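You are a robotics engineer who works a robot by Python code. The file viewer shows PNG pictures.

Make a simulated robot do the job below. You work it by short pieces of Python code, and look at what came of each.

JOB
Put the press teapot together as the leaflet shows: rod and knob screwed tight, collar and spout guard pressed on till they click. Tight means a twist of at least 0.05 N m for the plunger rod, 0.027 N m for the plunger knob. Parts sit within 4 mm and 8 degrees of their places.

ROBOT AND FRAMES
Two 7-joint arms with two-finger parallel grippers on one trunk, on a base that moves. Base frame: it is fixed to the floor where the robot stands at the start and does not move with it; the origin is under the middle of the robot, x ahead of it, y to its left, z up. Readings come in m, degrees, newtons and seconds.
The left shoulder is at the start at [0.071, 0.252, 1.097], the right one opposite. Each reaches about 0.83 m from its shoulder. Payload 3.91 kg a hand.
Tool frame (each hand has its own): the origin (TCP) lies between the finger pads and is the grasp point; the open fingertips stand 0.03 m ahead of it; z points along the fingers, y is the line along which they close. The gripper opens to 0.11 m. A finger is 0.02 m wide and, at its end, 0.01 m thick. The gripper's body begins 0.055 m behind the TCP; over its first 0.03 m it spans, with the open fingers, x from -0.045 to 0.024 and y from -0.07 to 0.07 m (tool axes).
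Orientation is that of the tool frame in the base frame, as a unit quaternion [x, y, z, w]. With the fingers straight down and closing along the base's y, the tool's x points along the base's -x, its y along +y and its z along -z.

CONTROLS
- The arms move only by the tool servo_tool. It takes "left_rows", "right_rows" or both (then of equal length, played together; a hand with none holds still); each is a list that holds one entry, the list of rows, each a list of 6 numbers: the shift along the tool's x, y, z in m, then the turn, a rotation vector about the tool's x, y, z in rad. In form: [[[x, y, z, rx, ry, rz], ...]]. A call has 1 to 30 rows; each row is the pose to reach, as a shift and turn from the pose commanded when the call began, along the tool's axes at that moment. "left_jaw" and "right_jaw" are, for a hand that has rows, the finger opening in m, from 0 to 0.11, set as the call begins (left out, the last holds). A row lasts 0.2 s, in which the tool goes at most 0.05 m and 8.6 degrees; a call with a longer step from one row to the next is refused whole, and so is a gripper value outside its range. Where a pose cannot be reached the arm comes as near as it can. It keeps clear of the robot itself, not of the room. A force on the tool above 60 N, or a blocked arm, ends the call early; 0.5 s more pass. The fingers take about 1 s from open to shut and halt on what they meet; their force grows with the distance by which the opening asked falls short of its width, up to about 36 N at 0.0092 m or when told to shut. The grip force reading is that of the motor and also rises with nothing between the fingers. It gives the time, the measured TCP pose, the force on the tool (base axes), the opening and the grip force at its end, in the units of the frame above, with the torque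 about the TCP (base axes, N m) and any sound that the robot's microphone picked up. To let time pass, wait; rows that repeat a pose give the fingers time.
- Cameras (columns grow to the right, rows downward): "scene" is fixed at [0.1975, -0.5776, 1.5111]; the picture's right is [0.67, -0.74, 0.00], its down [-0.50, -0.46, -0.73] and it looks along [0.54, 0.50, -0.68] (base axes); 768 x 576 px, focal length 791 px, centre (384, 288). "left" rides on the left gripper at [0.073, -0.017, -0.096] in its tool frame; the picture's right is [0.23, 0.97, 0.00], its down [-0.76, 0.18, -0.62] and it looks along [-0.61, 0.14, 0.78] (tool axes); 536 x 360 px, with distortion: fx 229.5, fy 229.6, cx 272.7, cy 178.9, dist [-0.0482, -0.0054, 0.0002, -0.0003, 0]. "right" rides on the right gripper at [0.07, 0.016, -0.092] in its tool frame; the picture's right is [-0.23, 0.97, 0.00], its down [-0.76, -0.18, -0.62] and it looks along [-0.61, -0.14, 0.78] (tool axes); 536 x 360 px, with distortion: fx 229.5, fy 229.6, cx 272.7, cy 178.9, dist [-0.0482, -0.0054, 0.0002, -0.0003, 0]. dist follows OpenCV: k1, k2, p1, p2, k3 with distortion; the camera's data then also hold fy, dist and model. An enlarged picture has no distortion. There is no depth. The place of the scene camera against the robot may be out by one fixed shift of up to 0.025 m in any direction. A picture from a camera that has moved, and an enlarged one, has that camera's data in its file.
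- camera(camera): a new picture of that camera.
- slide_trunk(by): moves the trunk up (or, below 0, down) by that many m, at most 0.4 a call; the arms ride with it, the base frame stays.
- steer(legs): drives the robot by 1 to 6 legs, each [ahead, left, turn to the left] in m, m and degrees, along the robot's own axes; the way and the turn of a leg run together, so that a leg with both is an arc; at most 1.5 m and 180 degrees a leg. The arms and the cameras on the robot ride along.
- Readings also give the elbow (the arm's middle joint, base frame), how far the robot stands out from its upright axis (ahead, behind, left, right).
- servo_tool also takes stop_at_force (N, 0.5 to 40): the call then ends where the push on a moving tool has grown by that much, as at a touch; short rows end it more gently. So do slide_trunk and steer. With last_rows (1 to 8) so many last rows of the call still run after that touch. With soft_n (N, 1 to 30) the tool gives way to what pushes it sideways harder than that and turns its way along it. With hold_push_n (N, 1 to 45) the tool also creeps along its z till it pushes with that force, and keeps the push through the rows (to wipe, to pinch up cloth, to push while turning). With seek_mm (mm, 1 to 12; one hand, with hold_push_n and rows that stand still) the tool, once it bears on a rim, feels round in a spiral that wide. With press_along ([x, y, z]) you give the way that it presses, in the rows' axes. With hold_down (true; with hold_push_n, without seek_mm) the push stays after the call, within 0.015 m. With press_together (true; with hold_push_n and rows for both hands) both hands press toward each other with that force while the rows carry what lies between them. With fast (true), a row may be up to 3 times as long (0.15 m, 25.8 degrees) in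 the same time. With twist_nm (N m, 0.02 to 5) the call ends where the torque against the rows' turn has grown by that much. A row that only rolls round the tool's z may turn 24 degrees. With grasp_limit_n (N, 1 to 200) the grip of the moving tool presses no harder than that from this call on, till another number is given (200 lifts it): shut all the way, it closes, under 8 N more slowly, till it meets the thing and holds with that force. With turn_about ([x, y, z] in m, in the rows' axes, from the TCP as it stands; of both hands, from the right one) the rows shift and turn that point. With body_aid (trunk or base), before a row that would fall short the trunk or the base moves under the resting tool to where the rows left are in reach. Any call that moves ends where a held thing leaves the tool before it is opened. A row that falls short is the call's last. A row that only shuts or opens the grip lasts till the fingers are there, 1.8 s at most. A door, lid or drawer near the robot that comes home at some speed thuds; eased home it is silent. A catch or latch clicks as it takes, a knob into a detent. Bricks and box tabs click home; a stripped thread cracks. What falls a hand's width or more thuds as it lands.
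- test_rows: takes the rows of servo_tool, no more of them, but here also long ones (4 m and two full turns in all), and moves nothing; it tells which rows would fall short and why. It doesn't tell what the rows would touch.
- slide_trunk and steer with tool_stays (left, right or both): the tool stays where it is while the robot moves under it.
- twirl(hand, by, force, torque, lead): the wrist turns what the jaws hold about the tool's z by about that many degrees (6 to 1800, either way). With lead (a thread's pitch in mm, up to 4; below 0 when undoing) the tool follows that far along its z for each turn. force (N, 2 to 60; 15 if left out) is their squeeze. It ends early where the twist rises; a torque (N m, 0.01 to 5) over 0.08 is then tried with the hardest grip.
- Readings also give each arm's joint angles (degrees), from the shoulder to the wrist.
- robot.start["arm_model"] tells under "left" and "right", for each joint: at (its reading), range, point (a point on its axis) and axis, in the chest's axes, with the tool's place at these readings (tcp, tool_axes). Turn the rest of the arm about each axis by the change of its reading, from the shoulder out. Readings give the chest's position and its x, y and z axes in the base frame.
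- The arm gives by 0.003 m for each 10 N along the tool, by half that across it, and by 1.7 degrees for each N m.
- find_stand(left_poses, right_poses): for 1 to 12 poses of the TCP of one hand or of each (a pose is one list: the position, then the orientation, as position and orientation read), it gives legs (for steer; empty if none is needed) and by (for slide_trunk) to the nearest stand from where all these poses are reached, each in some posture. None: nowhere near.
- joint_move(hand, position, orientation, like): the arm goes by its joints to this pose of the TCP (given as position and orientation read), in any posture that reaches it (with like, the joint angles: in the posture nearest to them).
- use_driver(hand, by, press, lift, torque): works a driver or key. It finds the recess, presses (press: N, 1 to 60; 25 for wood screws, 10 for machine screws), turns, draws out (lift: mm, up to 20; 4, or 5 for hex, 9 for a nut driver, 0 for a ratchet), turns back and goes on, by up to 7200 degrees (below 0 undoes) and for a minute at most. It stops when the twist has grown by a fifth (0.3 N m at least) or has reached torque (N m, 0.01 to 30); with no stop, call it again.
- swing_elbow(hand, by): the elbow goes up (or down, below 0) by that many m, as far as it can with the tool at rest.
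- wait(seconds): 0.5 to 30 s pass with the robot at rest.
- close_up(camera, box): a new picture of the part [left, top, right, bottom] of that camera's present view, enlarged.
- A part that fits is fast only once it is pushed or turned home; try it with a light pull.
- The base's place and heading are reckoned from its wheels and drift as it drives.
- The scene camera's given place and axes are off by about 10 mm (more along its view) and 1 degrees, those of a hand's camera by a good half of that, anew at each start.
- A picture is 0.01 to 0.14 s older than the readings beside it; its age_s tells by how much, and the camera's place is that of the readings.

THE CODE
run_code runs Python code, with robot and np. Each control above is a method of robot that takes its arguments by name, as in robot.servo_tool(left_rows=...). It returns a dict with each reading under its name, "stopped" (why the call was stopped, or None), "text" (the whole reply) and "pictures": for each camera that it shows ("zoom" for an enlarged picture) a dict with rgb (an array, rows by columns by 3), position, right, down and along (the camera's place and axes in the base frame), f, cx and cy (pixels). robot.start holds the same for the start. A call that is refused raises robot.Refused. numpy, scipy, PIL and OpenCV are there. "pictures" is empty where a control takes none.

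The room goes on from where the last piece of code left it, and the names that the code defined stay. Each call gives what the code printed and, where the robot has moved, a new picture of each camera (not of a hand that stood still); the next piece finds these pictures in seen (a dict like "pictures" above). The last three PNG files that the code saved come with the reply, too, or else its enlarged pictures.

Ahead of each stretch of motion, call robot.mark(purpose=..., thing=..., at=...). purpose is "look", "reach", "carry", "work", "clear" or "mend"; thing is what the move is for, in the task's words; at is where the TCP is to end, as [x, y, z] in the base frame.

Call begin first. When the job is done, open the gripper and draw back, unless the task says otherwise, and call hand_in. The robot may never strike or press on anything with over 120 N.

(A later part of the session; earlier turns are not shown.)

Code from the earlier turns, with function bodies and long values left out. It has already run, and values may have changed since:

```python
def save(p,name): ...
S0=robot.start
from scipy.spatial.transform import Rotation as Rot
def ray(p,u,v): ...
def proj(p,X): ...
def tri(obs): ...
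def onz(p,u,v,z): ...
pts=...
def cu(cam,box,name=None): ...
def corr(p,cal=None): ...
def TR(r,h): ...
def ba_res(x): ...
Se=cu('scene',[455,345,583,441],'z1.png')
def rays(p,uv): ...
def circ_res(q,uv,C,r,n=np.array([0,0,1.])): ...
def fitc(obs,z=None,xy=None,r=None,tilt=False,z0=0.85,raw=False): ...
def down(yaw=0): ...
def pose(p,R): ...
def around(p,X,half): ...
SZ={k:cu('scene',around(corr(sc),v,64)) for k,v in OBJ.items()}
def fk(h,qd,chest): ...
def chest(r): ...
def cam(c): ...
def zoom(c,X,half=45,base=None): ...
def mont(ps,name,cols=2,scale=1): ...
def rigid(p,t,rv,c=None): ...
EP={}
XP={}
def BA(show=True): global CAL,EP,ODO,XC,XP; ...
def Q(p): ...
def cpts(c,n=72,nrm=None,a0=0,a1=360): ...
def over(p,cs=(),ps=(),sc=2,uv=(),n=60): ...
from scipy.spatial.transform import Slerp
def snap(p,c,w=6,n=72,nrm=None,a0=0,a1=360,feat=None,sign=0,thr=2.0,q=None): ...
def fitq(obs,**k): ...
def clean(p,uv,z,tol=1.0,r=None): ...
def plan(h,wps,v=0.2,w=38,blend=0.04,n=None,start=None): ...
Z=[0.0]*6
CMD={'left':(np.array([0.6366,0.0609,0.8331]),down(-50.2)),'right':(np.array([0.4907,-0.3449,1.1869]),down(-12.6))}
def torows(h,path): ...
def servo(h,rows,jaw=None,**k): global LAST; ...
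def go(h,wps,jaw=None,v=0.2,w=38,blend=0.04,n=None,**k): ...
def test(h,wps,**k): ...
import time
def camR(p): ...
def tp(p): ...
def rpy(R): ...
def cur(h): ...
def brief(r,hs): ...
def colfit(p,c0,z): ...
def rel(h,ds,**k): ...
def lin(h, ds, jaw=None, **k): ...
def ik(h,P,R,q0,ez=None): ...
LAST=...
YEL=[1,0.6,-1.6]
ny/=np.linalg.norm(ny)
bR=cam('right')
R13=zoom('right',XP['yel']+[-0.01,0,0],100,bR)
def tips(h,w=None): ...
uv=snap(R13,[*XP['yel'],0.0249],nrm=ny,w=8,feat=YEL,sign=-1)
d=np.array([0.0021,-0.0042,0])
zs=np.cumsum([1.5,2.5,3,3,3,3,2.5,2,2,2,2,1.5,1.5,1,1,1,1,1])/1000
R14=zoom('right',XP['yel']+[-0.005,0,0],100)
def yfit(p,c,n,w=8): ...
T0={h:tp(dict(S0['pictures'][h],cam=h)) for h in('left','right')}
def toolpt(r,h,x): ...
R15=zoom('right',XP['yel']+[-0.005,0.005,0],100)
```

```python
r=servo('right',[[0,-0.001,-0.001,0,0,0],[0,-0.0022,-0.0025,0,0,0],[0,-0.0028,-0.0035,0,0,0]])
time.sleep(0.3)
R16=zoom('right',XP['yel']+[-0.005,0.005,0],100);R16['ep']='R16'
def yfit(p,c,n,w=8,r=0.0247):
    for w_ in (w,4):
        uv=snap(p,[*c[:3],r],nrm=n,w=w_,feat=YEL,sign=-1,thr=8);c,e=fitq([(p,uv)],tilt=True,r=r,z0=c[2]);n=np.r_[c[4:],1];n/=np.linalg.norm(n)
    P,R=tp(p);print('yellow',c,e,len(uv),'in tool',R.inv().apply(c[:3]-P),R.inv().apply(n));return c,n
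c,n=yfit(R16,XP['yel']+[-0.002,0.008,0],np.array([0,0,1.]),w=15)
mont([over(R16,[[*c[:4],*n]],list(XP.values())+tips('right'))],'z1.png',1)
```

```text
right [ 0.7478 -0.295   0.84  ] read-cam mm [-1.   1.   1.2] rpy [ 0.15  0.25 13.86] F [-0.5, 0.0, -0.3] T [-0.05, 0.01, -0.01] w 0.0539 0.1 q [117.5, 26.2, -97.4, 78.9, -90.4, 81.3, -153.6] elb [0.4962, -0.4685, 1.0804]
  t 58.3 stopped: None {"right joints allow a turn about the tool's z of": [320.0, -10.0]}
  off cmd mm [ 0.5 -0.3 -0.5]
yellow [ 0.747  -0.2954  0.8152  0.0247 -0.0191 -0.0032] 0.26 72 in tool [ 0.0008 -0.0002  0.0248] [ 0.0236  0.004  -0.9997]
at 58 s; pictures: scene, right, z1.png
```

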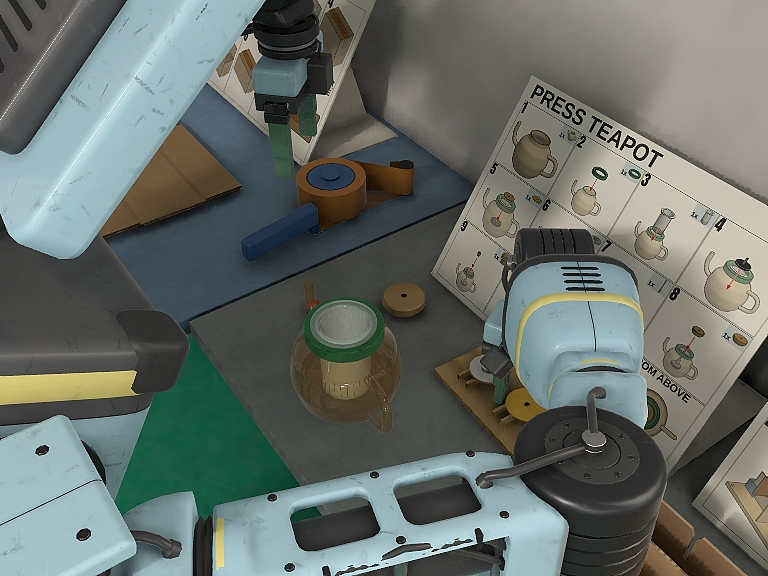

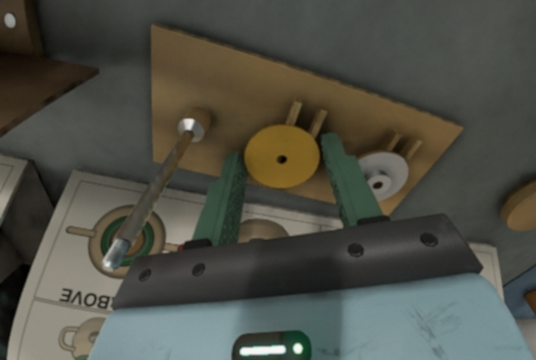

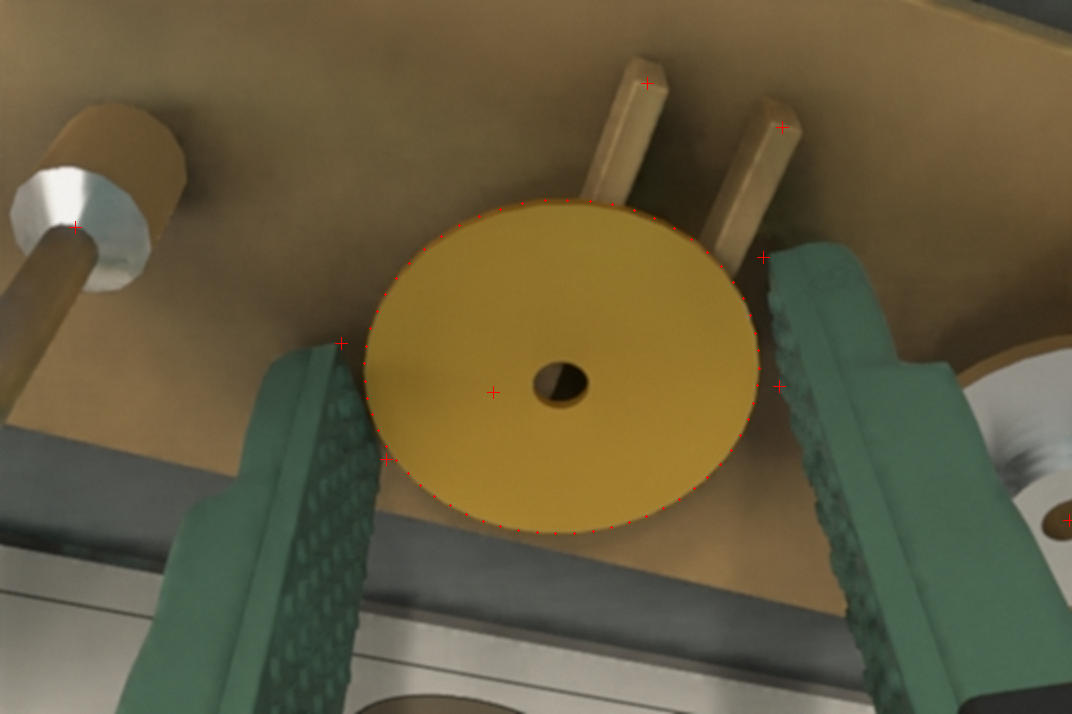

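```python
def plan(h,wps,v=0.2,w=38,blend=0.04,n=None,start=None):
    P0,R0=start or cur(h);Ps=[P0];Rs=[R0];vs=[]
    for wp in wps:
        p,R=wp[:2];Ps.append(np.array(p,float));Rs.append(R if R is not None else Rs[-1]);vs.append(wp[2] if len(wp)>2 else v)
    T=np.r_[0,np.cumsum([max(np.linalg.norm(Ps[i+1]-Ps[i])/vs[i],np.degrees((Rs[i].inv()*Rs[i+1]).magnitude())/w,1e-3) for i in range(len(wps))])]
    Ps=np.array(Ps);sl=Slerp(T,Rot.concatenate(Rs))
    N=n or max(2,int(np.ceil(T[-1]/0.2))+2)
    sp=np.minimum(1,np.minimum(np.arange(1,N+1),np.arange(N,0,-1))/3.0);s=np.minimum(np.cumsum(sp)/sp.sum(),1)*T[-1]
    out=[]
    for t in s:
        b=min(blend/v,t,T[-1]-t);ts=np.clip(t+np.linspace(-b,b,11),0,T[-1])
        out.append((np.array([np.interp(ts,T,Ps[:,k]).mean() for k in range(3)]),sl(ts).mean()))
    return out
robot.mark(purpose='carry',thing='yellow filter disc',at=[0.5407,-0.2872,0.838])
r=servo('right',[Z],jaw=0.0452)
assert 0.046<r['right_gripper_width']<0.051
P=CMD['right'][0]
r=go('right',[(P+[0,0.001,0.035],None,0.05),(P+[0,0.005,0.11],None),([0.5415,-0.287,0.93],down(14)),([0.5415,-0.287,0.872],None,0.1)],v=0.18,blend=0.035)
bR=cam('right');bL=cam('left')
R17=zoom('right',[0.5407,-0.2872,0.825],95,bR);R17['ep']='R17'
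L17=zoom('left',XP['studtip'],42,bL);L17['ep']='L11'
P,R=cur('right')
c,n=yfit(R17,P+R.apply([0.0008,0,0.0248]),np.array([0,0,1.]),w=10)
DISC=[*XP['disctop'],0.024]
mont([over(R17,[[*c[:4],*n],DISC])],'z1.png',1);mont([over(L17,[[*c[:4],*n],DISC],[XP['studtip'],c[:3]])],'z2.png',1)
```

```text
right [ 0.7478 -0.2949  0.84  ] read-cam mm [-0.9  1.   1.2] rpy [ 0.15  0.25 13.87] F [0.4, -0.1, 1.1] T [-0.01, 0.03, 0.0] w 0.0487 12.4 q [117.5, 26.1, -97.4, 78.9, -90.4, 81.3, -153.6] elb [0.4962, -0.4685, 1.0804]
  t 58.9 stopped: None {'left_mean force': [0.21, -0.22, 0.17], 'right_mean force': [0.04, 0.03, 0.05], "right joints allow a turn about the tool's z of": [320.0, -10.0]}
  off cmd mm [ 0.5 -0.2 -0.5]
right [ 0.5401 -0.2889  0.8723] read-cam mm [-0.2  0.5 -0.3] rpy [-0.03 -0.04 13.93] F [0.4, 0.4, 0.3] T [-0.02, -0.01, 0.04] w 0.0482 12.6 q [120.9, 49.2, -97.5, 130.7, -94.1, 84.4, -124.9] elb [0.4025, -0.5628, 1.0972]
  t 62.6 stopped: None {"right joints allow a turn about the tool's z of": [290.0, -40.0]}
  off cmd mm [-1.4 -1.9  0.3]
yellow [ 0.5399 -0.289   0.8466  0.0247 -0.0383 -0.0061] 0.47 72 in tool [ 0.0003 -0.0001  0.0257] [ 0.038   0.0027 -0.9993]
at 63 s; pictures: scene, right, z1.png, z2.png
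```

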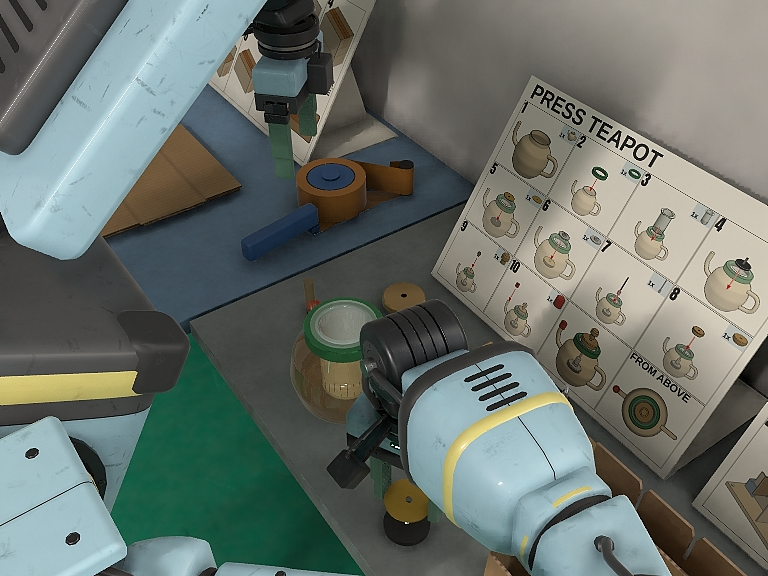

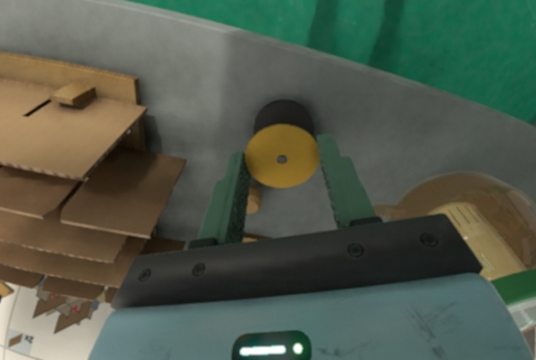

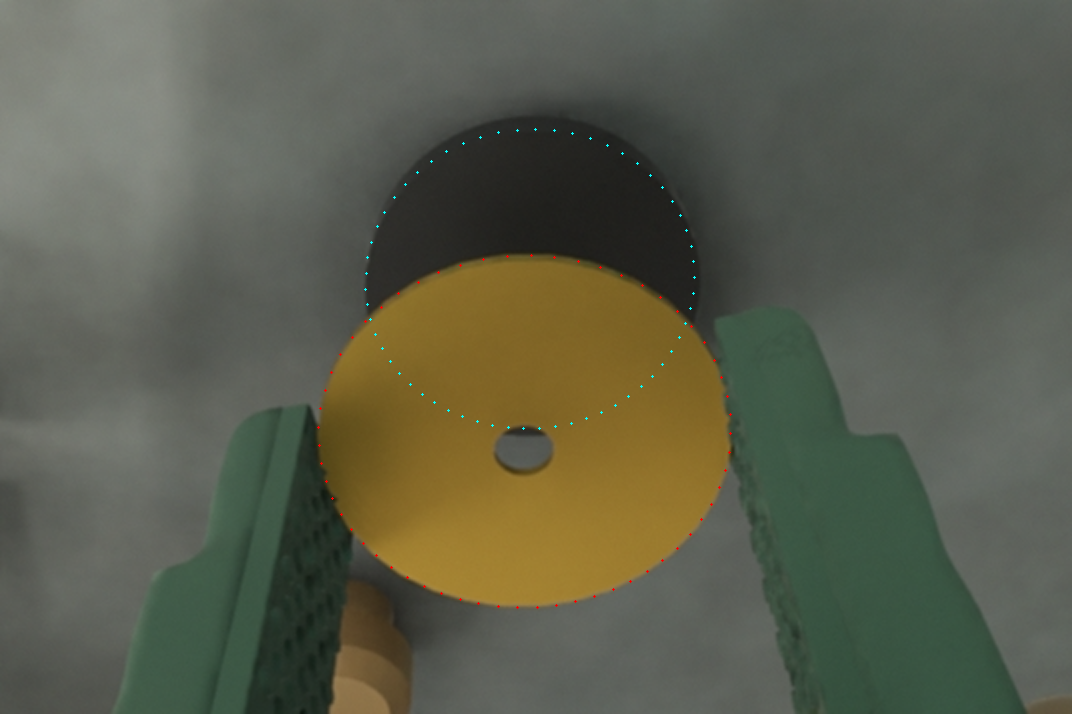

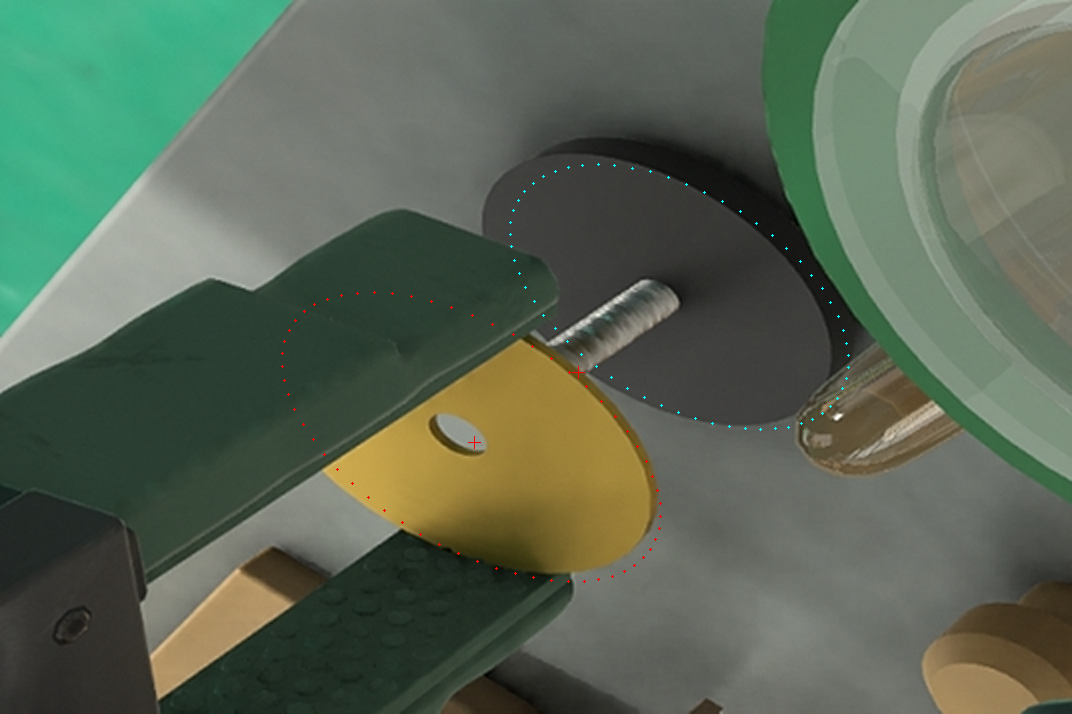

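```python
S17=cu('scene',[343,465,471,561]);S17['ep']='S';L17['ep']='L17'
mont([over(S17,[[*c[:4],*n],DISC],[XP['studtip'],c[:3]],sc=1.5)],'z1.png',1)
# black disc in each camera
def dfit(p,a0,a1,c0=DISC,w=6,sign=1,z=None,r=0.0243):
    z=z or c0[2];uv=snap(p,[c0[0],c0[1],z,r],w=w,sign=sign,a0=a0,a1=a1,n=30,thr=1);uv=clean(p,uv,z,r=r);return fitq([(p,uv)],z=z,r=r),fitq([(p,uv)],z=z)
print('scene0',dfit(SZ['disc'],-45,135))
print('left',dfit(L17,-130,-10,c0=[0.5385,-0.2858,DISC[2]],w=6))
print('right bottom',dfit(R17,110,250,z=0.7985))
```

```text
scene0 ((array([ 0.5411, -0.2869,  0.8045,  0.0243]), 0.38), (array([ 0.541 , -0.287 ,  0.8045,  0.0245]), 0.12))
left ((array([ 0.5393, -0.2879,  0.8045,  0.0243]), 0.16), (array([ 0.5391, -0.2875,  0.8045,  0.0247]), 0.13))
right bottom ((array([ 0.5413, -0.2869,  0.7985,  0.0243]), 0.26), (array([ 0.5412, -0.2869,  0.7985,  0.0242]), 0.23))
at 63 s; pictures: z1.png
```

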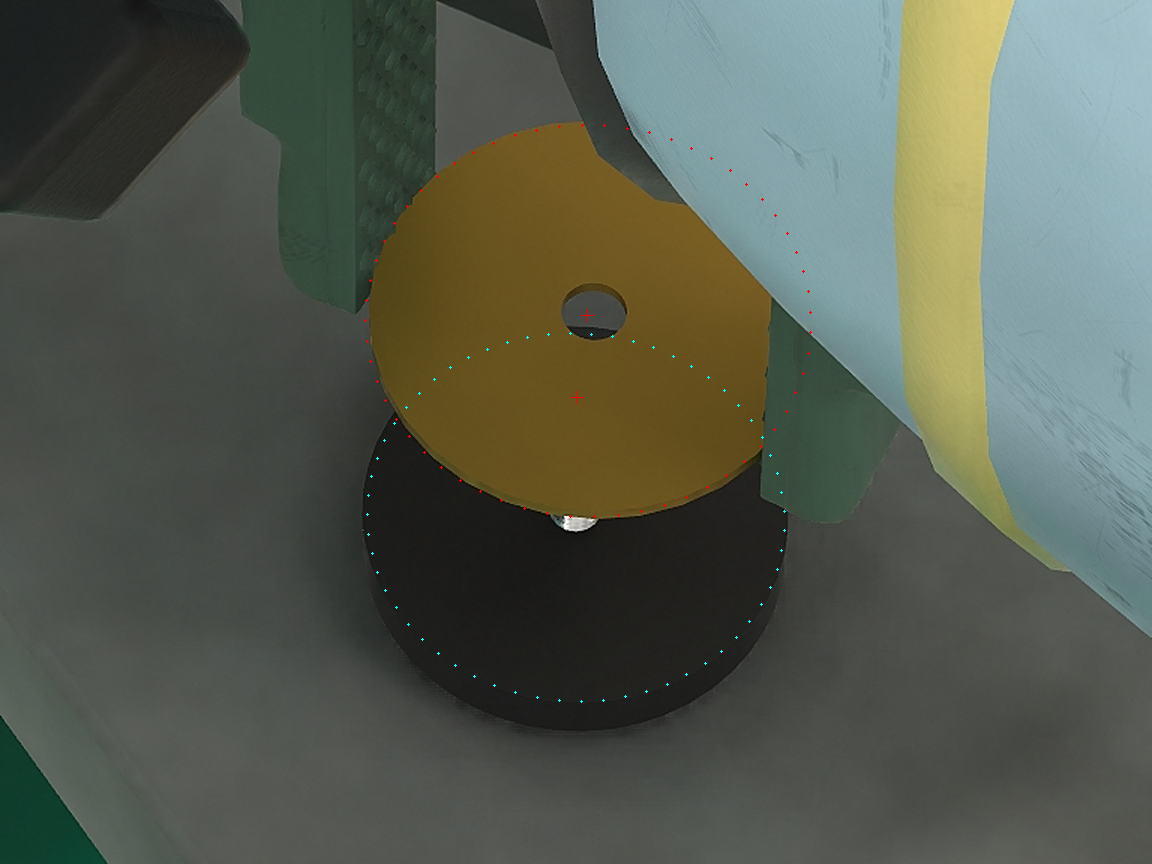

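```python
D0=np.array([0.541,-0.287,0.8045])
def shifted(p,cobs,c0=D0): return rigid(Q(p),np.r_[c0[:2]-np.array(cobs[:2]),0],[0,0,0])
cl,e=fitq([(L17,np.array([(483,218),(570,153),(700,197),(800,288),(832,357),(745,426),(630,395)])/2)],z=0.8045);print(cl,e)
qL=shifted(L17,cl);qR=shifted(R17,[0.5413,-0.2869]);qS=Q(S17)
ob=[(qS,594/1.5,311.5/1.5),(qL,458/2,435/2),(qR,524/2,451/2)]
print(tri(ob),tri(ob[:2]),tri(ob[1:]))
for q_,u,v in ob: print(onz(q_,u,v,0.8475))
```

```text
[ 0.5392 -0.2879  0.8045  0.0243] 0.88
(array([ 0.5409, -0.2889,  0.8456]), [0.4, 0.2, 0.2]) (array([ 0.541 , -0.2887,  0.8457]), [0.2, 0.2]) (array([ 0.5407, -0.289 ,  0.8454]), [0.0, 0.0])
[ 0.5403 -0.2896  0.8475]
[ 0.5416 -0.2863  0.8475]
[ 0.5393 -0.2891  0.8475]
at 63 s; pictures: none, as the robot has not moved
```

```python
def descend(h,dxy,steps,nxy=3,**k):
    zs=np.cumsum(steps)/1000;d=np.r_[dxy,0]
    return lin(h,[d*min(1,(i+1)/nxy)+[0,0,-z] for i,z in enumerate(zs)],**k)
r=descend('right',[0.0001,0.0019],[2,3,3,3,2,1.5,1,1,1,1,1,1.5,2,2.5,2.5,2.5,2,1.5,1],stop_at_force=2.5)
S18=cu('scene',[343,465,471,561]);S18['ep']='S'
R18=zoom('right',[0.5407,-0.2872,0.81],80);R18['ep']='R18'
mont([over(S18,[DISC],[XP['studtip']],sc=1),over(R18,[DISC],[XP['studtip']],sc=1)],'z1.png')
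```

```text
right [ 0.5426 -0.2846  0.8376] read-cam mm [-1.4 -1.2  0.5] rpy [-0.    0.04 13.89] F [0.3, 0.7, 0.2] T [0.03, 0.01, -0.02] w 0.0482 11.8 q [117.6, 47.9, -101.0, 129.2, -99.4, 81.2, -124.4] elb [0.407, -0.5581, 1.0799]
  t 66.6 stopped: None {"right joints allow a turn about the tool's z of": [300.0, -50.0]}
  off cmd mm [1.  0.5 0.6]
at 67 s; pictures: scene, right, z1.png
```

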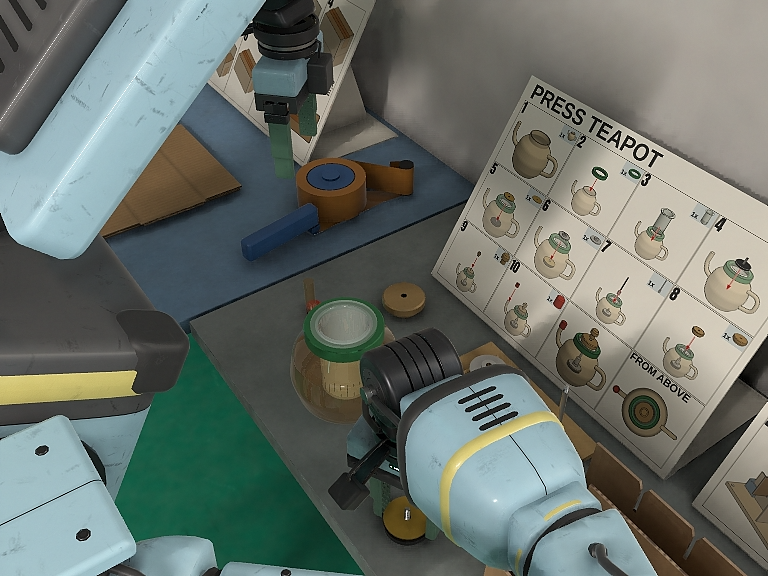

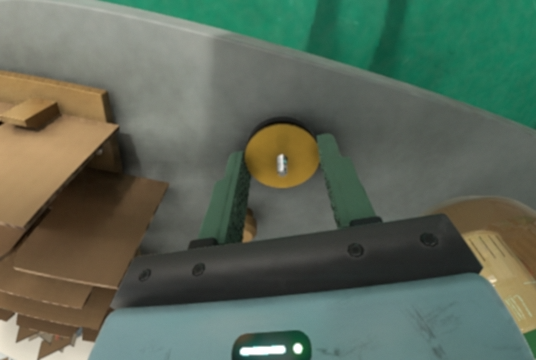

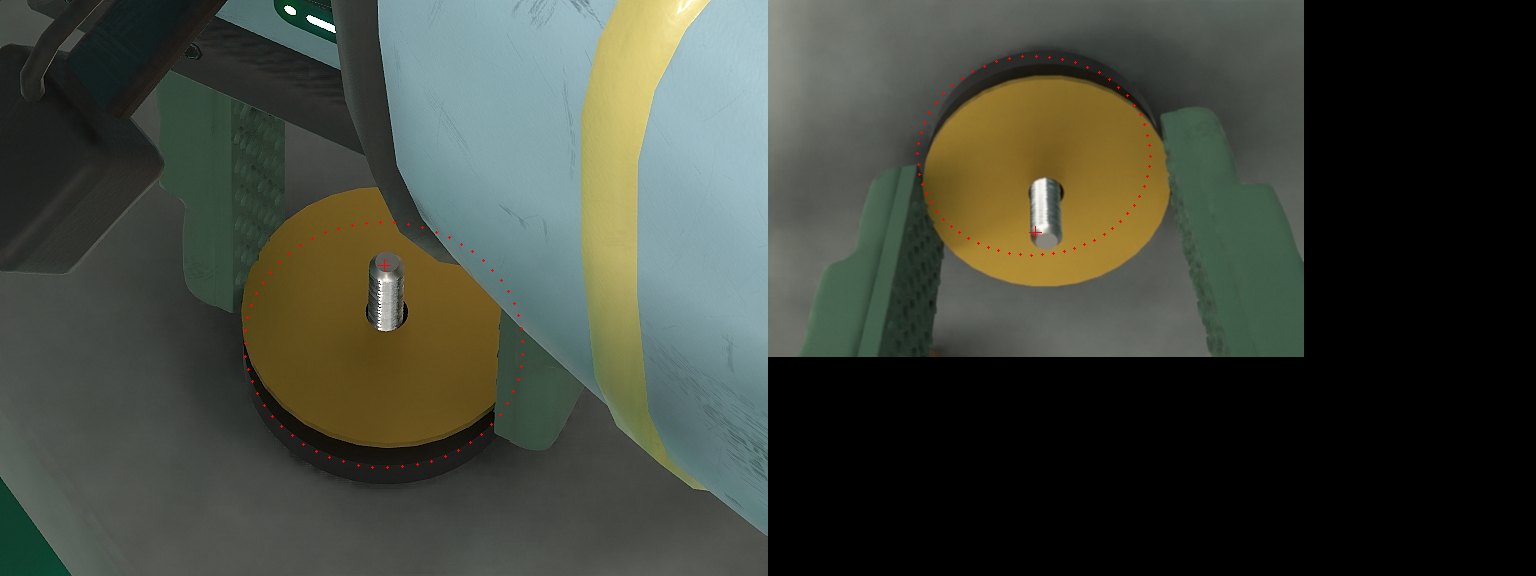

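```python
STUDCMD=CMD['right'][0].copy()
robot.mark(purpose='clear',thing='yellow filter disc',at=[0.5416,-0.285,0.95])
r=servo('right',[Z],jaw=0.064)
robot.mark(purpose='reach',thing='grey plate',at=[0.7632,-0.229,0.85])
P=CMD['right'][0]
r=go('right',[(P+[0,0,0.02],None,0.06),(P+[0,0,0.12],None),([0.7632,-0.229,0.945],down(14)),([0.7632,-0.229,0.868],None,0.12)],v=0.2,blend=0.04)
bR=cam('right')
R19=zoom('right',XP['grey'],75,bR);R19['ep']='R19'
S19=cu('scene',[343,465,471,561]);S19['ep']='S'
L19=zoom('left',XP['studtip'],42);L19['ep']='L19'
mont([over(R19,[],list(XP.values()))],'z1.png',1);mont([L19],'z2.png',1,2)
```

```text
right [ 0.5426 -0.2846  0.8376] read-cam mm [-1.4 -1.2  0.5] rpy [-0.    0.03 13.9 ] F [-0.6, 0.0, -1.0] T [-0.03, -0.02, -0.02] w 0.0642 0.0 q [117.6, 47.9, -101.0, 129.2, -99.4, 81.2, -124.4] elb [0.407, -0.5581, 1.0799]
  t 67.2 stopped: None {'left_mean force': [0.24, 0.19, 0.07], 'right_mean force': [-0.27, -0.22, 0.1], "right joints allow a turn about the tool's z of": [300.0, -50.0]}
  off cmd mm [1.  0.5 0.6]
right [ 0.7619 -0.2308  0.8691] read-cam mm [-0.3  2.   0.1] rpy [ 0.12  0.05 13.85] F [1.2, 0.3, 0.4] T [-0.04, 0.04, 0.0] w 0.0642 0.0 q [119.1, 17.0, -95.6, 73.9, -89.1, 84.2, -149.6] elb [0.5258, -0.4214, 1.0919]
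  t 70.8 stopped: None {"right joints allow a turn about the tool's z of": [320.0, -20.0]}
  off cmd mm [-1.3 -1.8  1.1]
at 71 s; pictures: scene, right, z1.png, z2.png
```

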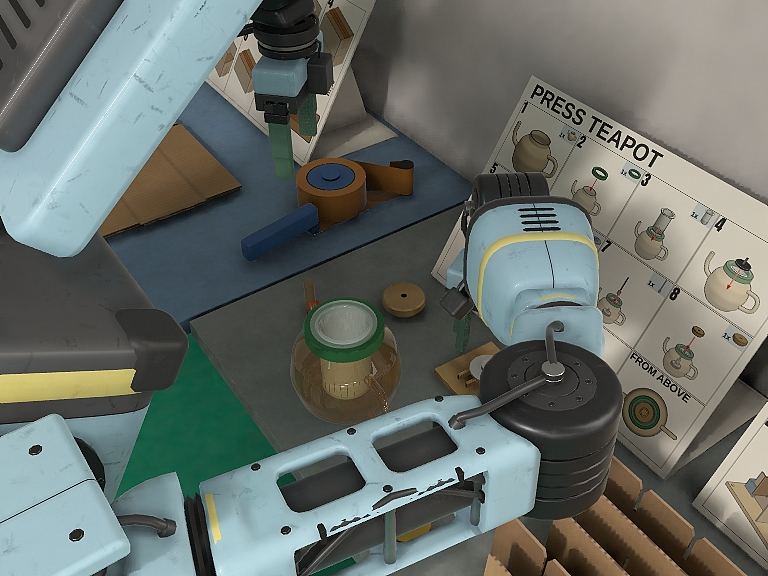

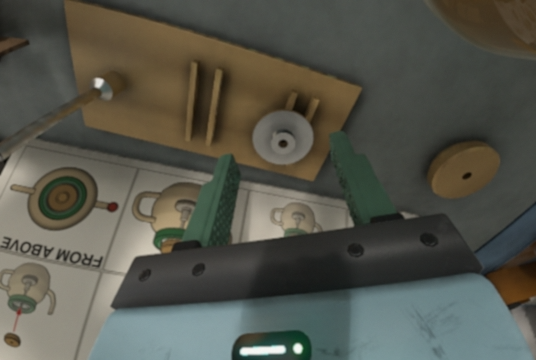

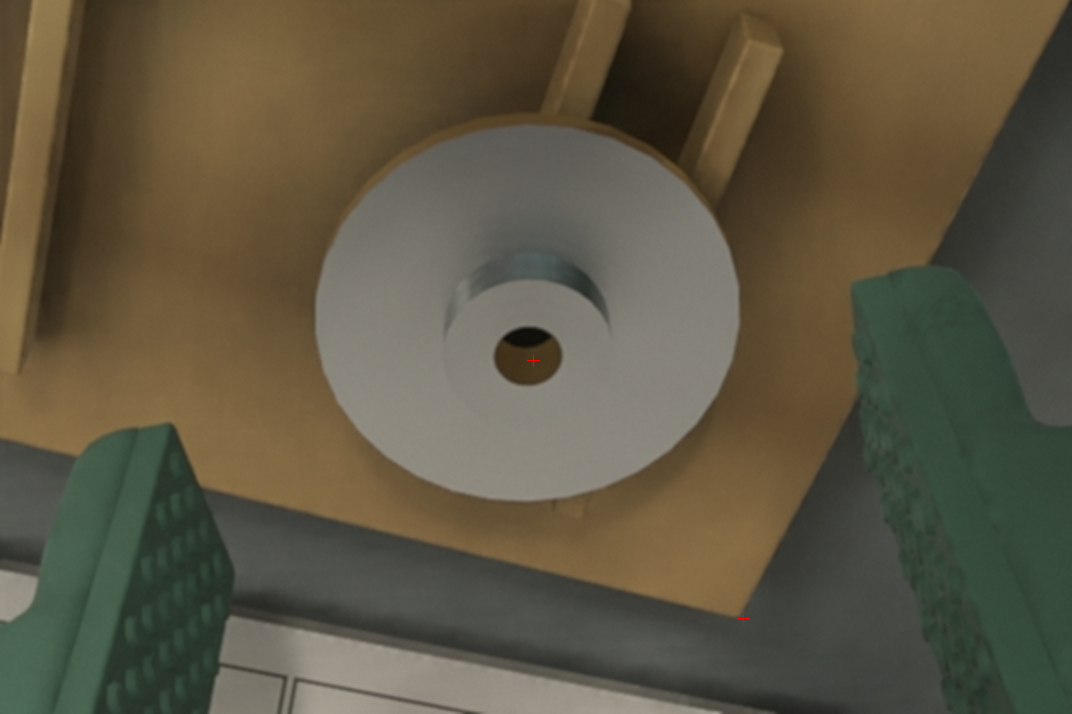

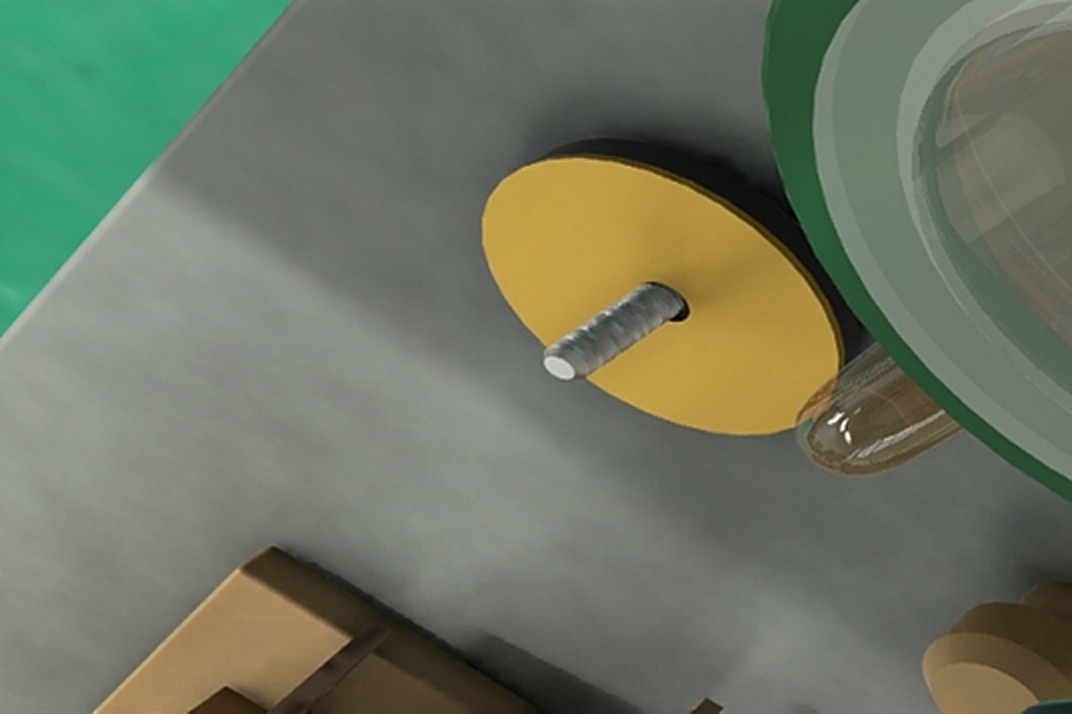

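```python
pts['grey']+=[(R19,528/2,355.5/2)];pts['boardc3']+=[(R19,738/2,617/2)]
P,R=cur('right')
g=onz(Q(R19),528/2,355.5/2,XP['grey'][2]);print(g,g-P)
uv=snap(R19,[g[0],g[1],0.8158,0.0228],w=6,feat=[-1,0,1],sign=-1);print(fitq([(R19,uv)],xy=g,z0=0.816),fitq([(R19,uv),(Se,[(91,135),(200,58),(318,147),(210,225),(125,196),(285,86)])],z0=0.816))
d=(g-P)[:2]
r=descend('right',d,[1.5,2.5,3,3,3,2.5,1.5,1.2,0.8],jaw=0.034,stop_at_force=2.5)
R20=zoom('right',XP['grey'],70);R20['ep']='R20'
mont([over(R20,[],tips('right'))],'z1.png',1)
```

```text
[ 0.7625 -0.2296  0.8219] [ 0.0006  0.0012 -0.0472]
(array([ 0.7625, -0.2296,  0.8162,  0.023 ]), 0.22) (array([ 0.762 , -0.2296,  0.8171,  0.0229]), 0.39)
right [ 0.7647 -0.2285  0.8503] read-cam mm [-1.1  1.  -0.4] rpy [ 0.03 -0.06 13.86] F [-0.3, 0.2, 0.4] T [-0.01, 0.0, 0.01] w 0.0342 0.1 q [117.5, 16.4, -96.3, 73.0, -90.2, 82.6, -149.7] elb [0.5229, -0.4208, 1.0792]
  t 72.8 stopped: None {"right joints allow a turn about the tool's z of": [320.0, -20.0]}
  off cmd mm [ 0.9 -0.7  1.3]
at 73 s; pictures: scene, right, z1.png
```

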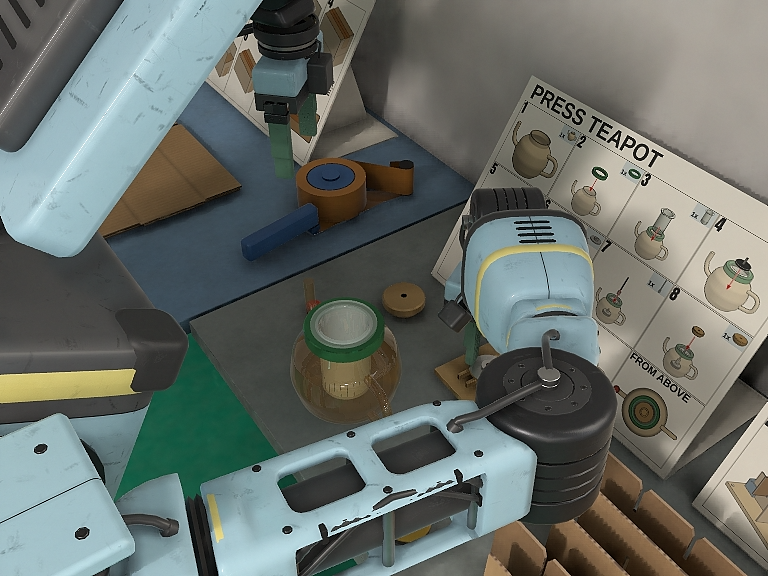

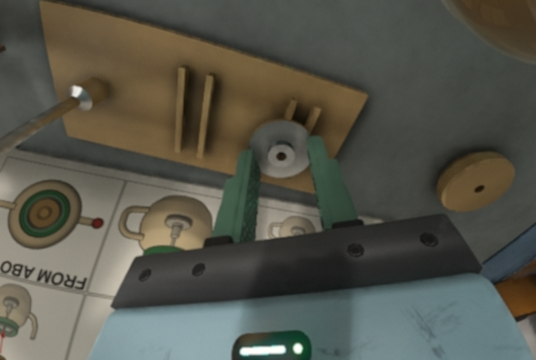

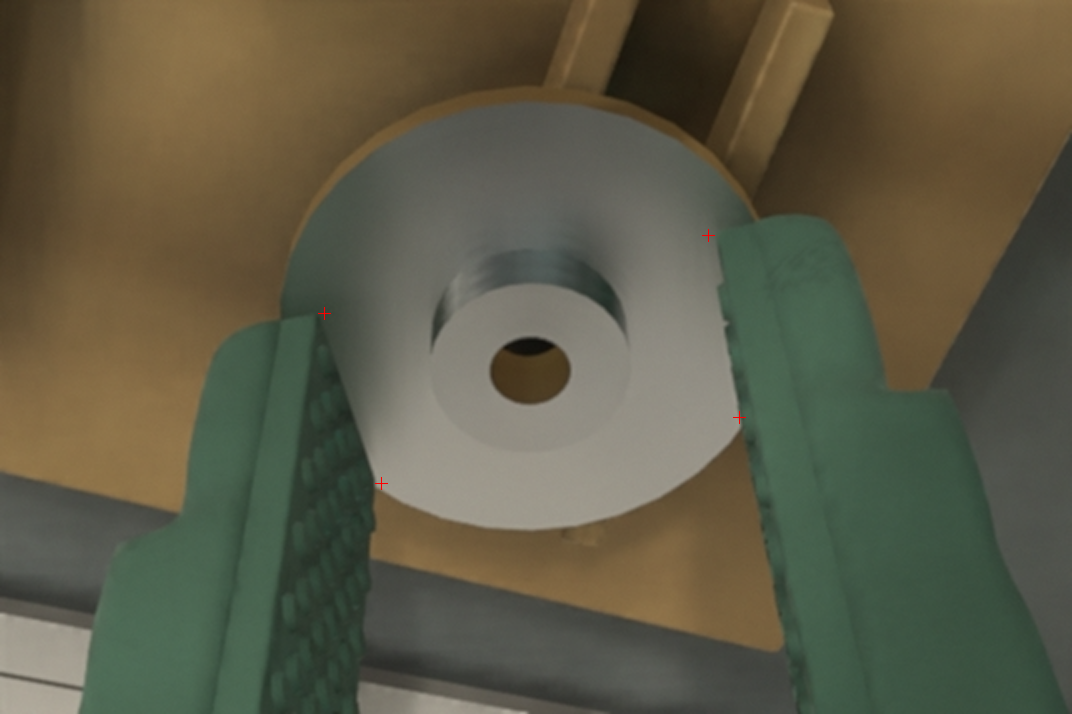

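```python
pts['grey']+=[(R20,530/2,370.5/2)];pts['boardc3']+=[(R20,779/2,652/2)]
r=descend('right',[0,0],[0.8,0.8,0.8,0.6],stop_at_force=3)
r=servo('right',[Z],jaw=0.0125)
R21=zoom('right',XP['grey'],70);R21['ep']='R21'
mont([over(R21,[],tips('right'))],'z1.png',1)
```

```text
right [ 0.7626 -0.2277  0.8481] read-cam mm [0.5 0.1 0.7] rpy [ 0.01  0.07 13.9 ] F [-0.4, -0.7, 1.7] T [-0.04, 0.04, 0.0] w 0.0342 0.1 q [117.3, 16.4, -96.3, 72.9, -90.3, 82.5, -149.8] elb [0.5265, -0.4197, 1.0791]
  t 73.8 stopped: None {"right joints allow a turn about the tool's z of": [320.0, -20.0]}
  off cmd mm [-1.2  0.1  2.1]
right [ 0.7626 -0.2276  0.8481] read-cam mm [0.5 0.2 0.7] rpy [ 0.01  0.07 13.9 ] F [0.4, -1.2, 2.0] T [-0.04, 0.03, 0.0] w 0.0171 16.9 q [117.3, 16.3, -96.3, 72.9, -90.4, 82.5, -149.8] elb [0.5265, -0.4197, 1.0791]
  t 74.6 stopped: None {'left_mean force': [0.0, -0.18, -0.02], 'right_mean force': [-0.1, 0.06, 2.82], "right joints allow a turn about the tool's z of": [320.0, -20.0]}
  off cmd mm [-1.2  0.2  2.1]
at 75 s; pictures: scene, right, z1.png
```

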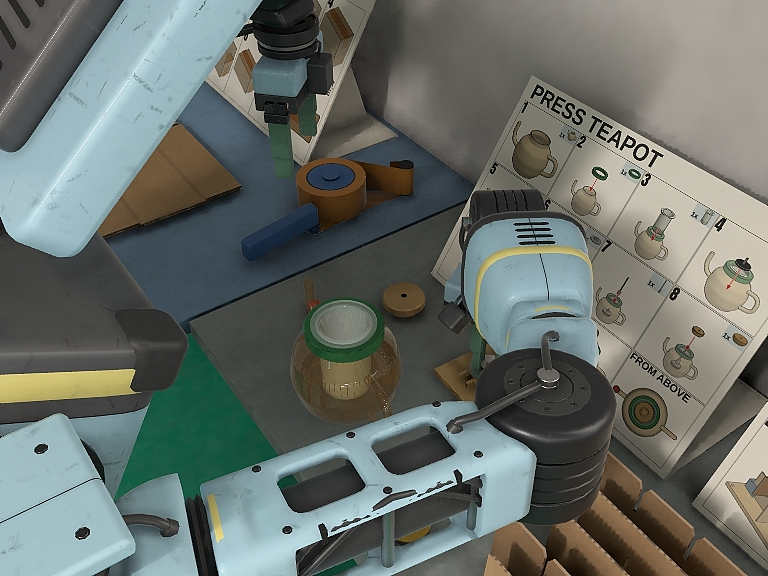

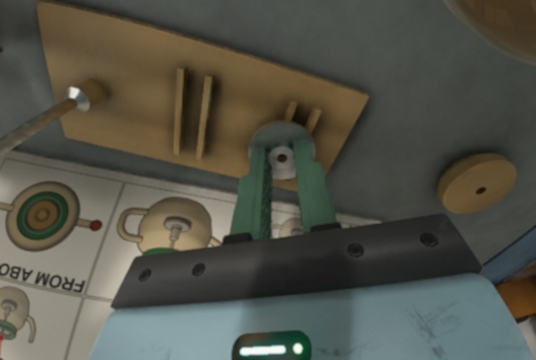

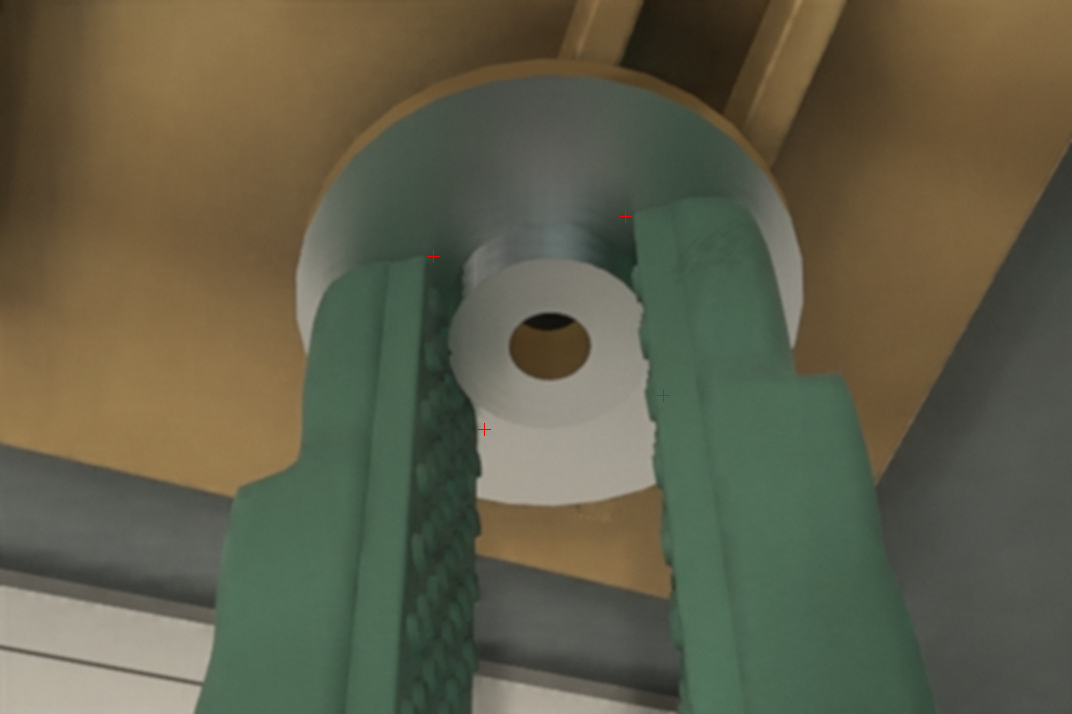

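```python
P,R=cur('right');g=onz(Q(R21),550/2,346/2,P[2]-0.0262);GT=R.inv().apply(g-P);print('in tool',GT)
robot.mark(purpose='carry',thing='grey plate',at=[0.541,-0.287,0.841])
P=CMD['right'][0];xy=STUDCMD[:2]+[0,-0.0003]
r=go('right',[(P+[0,0,0.012],None,0.06),(P+[0,0,0.105],None),([*xy,0.945],down(14)),([*xy,0.875],None,0.1)],v=0.2,blend=0.04)
bR=cam('right');bL=cam('left')
R22=zoom('right',[0.5407,-0.2872,0.825],85,bR);R22['ep']='R22'
L22=zoom('left',XP['studtip'],42,bL);L22['ep']='L22'
S22=cu('scene',[343,465,471,561]);S22['ep']='S'
P,R=cur('right');g=P+R.apply(GT);print(g)
YD=[0.541,-0.287,0.8058,0.0247];cs=[YD,[g[0],g[1],g[2]-0.0057,0.023]]
mont([over(R22,cs,[g])],'z1.png',1);mont([over(L22,cs,[g,XP['studtip']])],'z2.png',1);mont([over(S22,cs,[g,XP['studtip']],sc=1.5)],'z3.png',1)
```

```text
in tool [ 0.0006 -0.0001  0.0262]
right [ 0.5426 -0.285   0.8753] read-cam mm [0.1 0.4 0.7] rpy [ 0.05 -0.04 13.91] F [0.1, -0.4, -0.6] T [0.02, -0.01, 0.01] w 0.0171 17.3 q [121.2, 48.5, -97.1, 130.2, -93.6, 84.7, -124.6] elb [0.4043, -0.5625, 1.0952]
  t 78.0 stopped: None {"right joints allow a turn about the tool's z of": [290.0, -40.0]}
  off cmd mm [1.  0.4 0.3]
[ 0.542  -0.2852  0.8491]
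at 78 s; pictures: scene, right, z1.png, z2.png, z3.png
```

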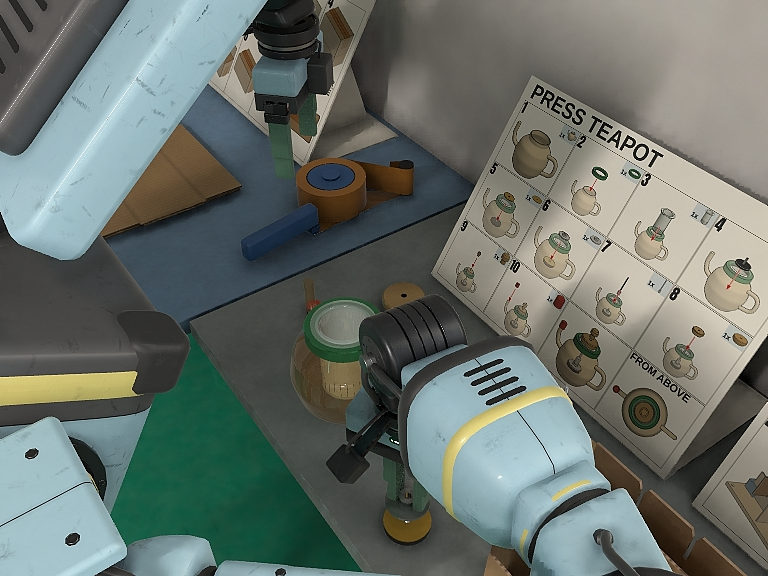

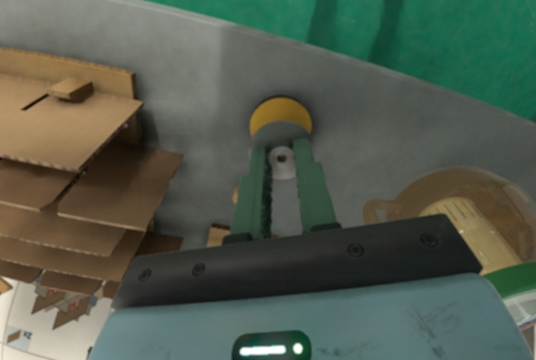

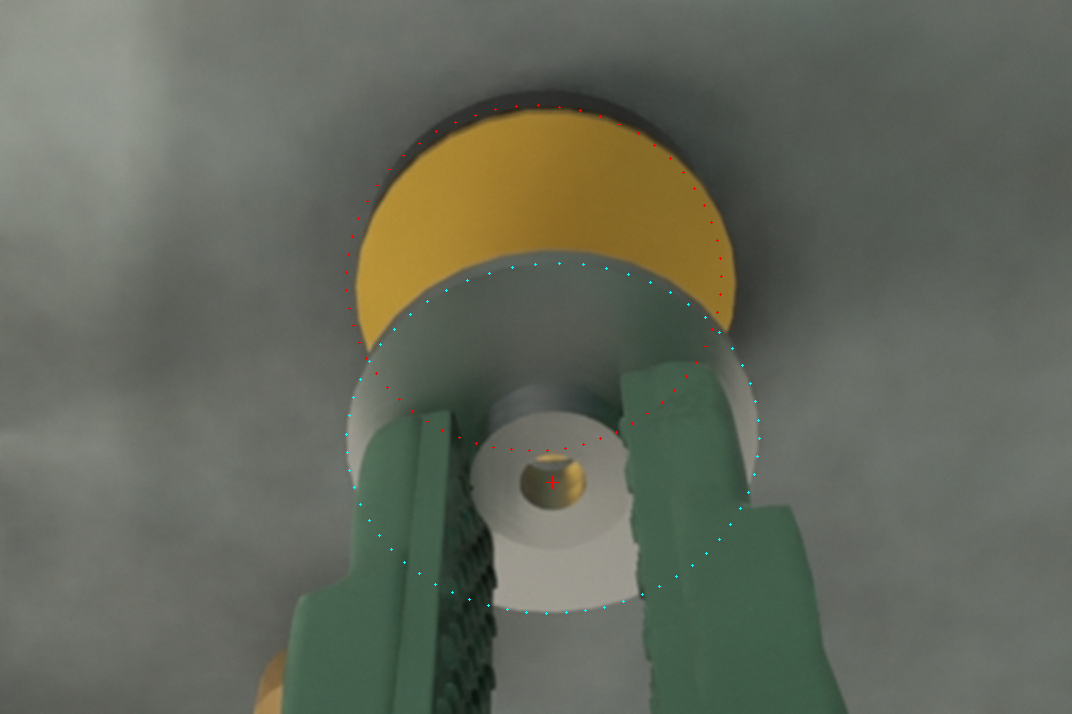

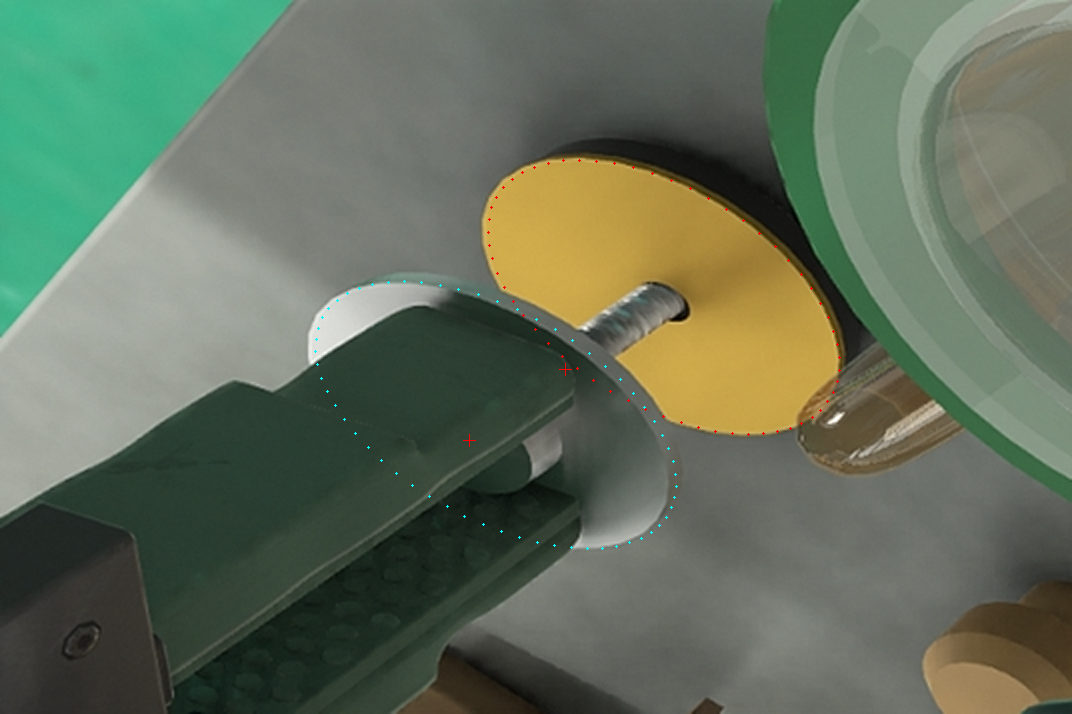

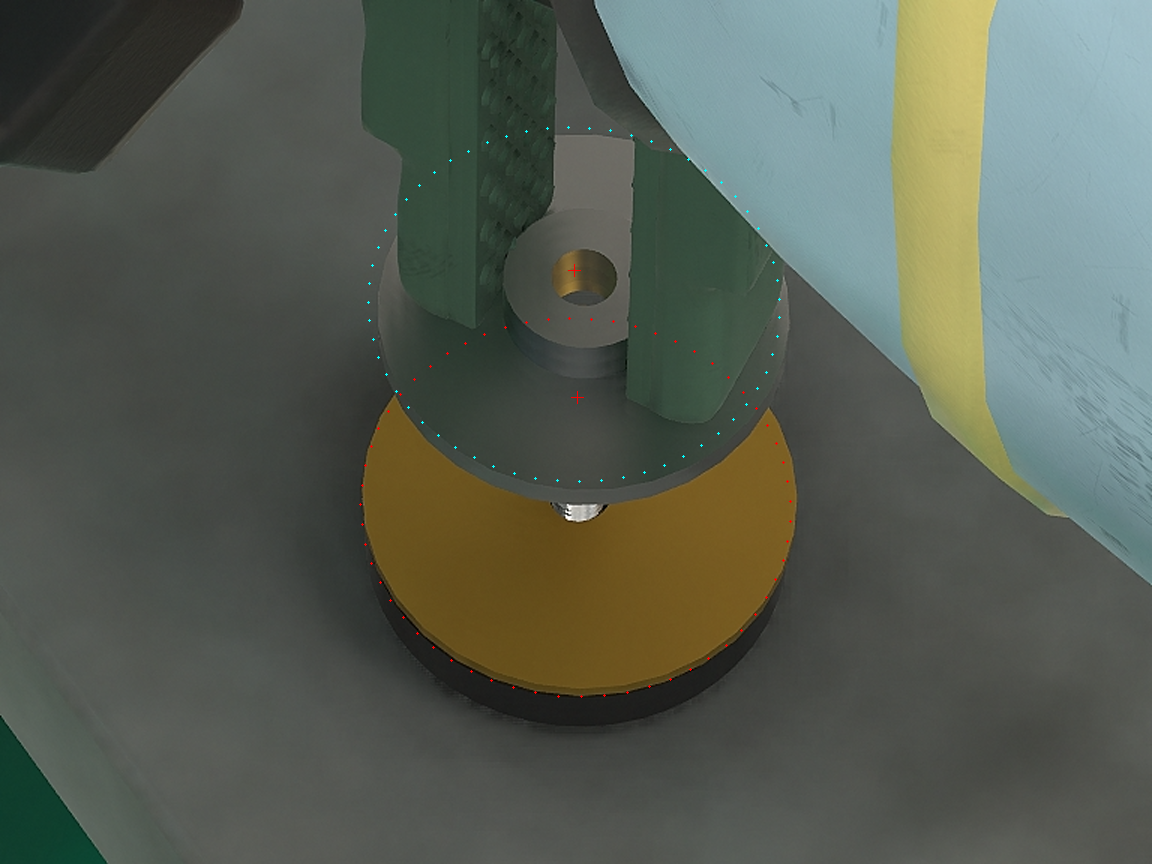

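```python
r=descend('right',[-0.0003,-0.0002],[2,3,2.5,2,1.5,1,1,1,1,1,1.5,2,2.5,2.5,2.5,2,2,1.5,1,0.8,0.7,0.5],stop_at_force=3)
S23=cu('scene',[343,465,471,561]);S23['ep']='S'
R23=zoom('right',[0.5407,-0.2872,0.815],70);R23['ep']='R23'
mont([over(S23,[DISC],[XP['studtip']],sc=1),over(R23,[DISC],[XP['studtip']],sc=1)],'z1.png')
```

```text
right [ 0.5407 -0.2864  0.8408] read-cam mm [ 0.7  0.2 -0.3] rpy [ 0.15 -0.02 13.83] F [0.3, 0.2, 0.0] T [-0.02, -0.02, 0.0] w 0.0171 17.2 q [117.8, 48.2, -100.4, 129.4, -98.9, 81.7, -124.5] elb [0.4082, -0.5612, 1.0817]
  t 82.9 stopped: stopped in row 22 (right hand): the force on the tool changed by as much as was asked; the commanded pose now lies on the row's line, as far along as the tool got {"right joints allow a turn about the tool's z of": [300.0, -50.0], 'stopped in row 22 (right hand)': "the force on the tool changed by as much as was asked; the commanded pose now lies on the row's line, as far along as the tool got"}
  off cmd mm [0. 0. 0.]
at 83 s; pictures: scene, right, z1.png
```

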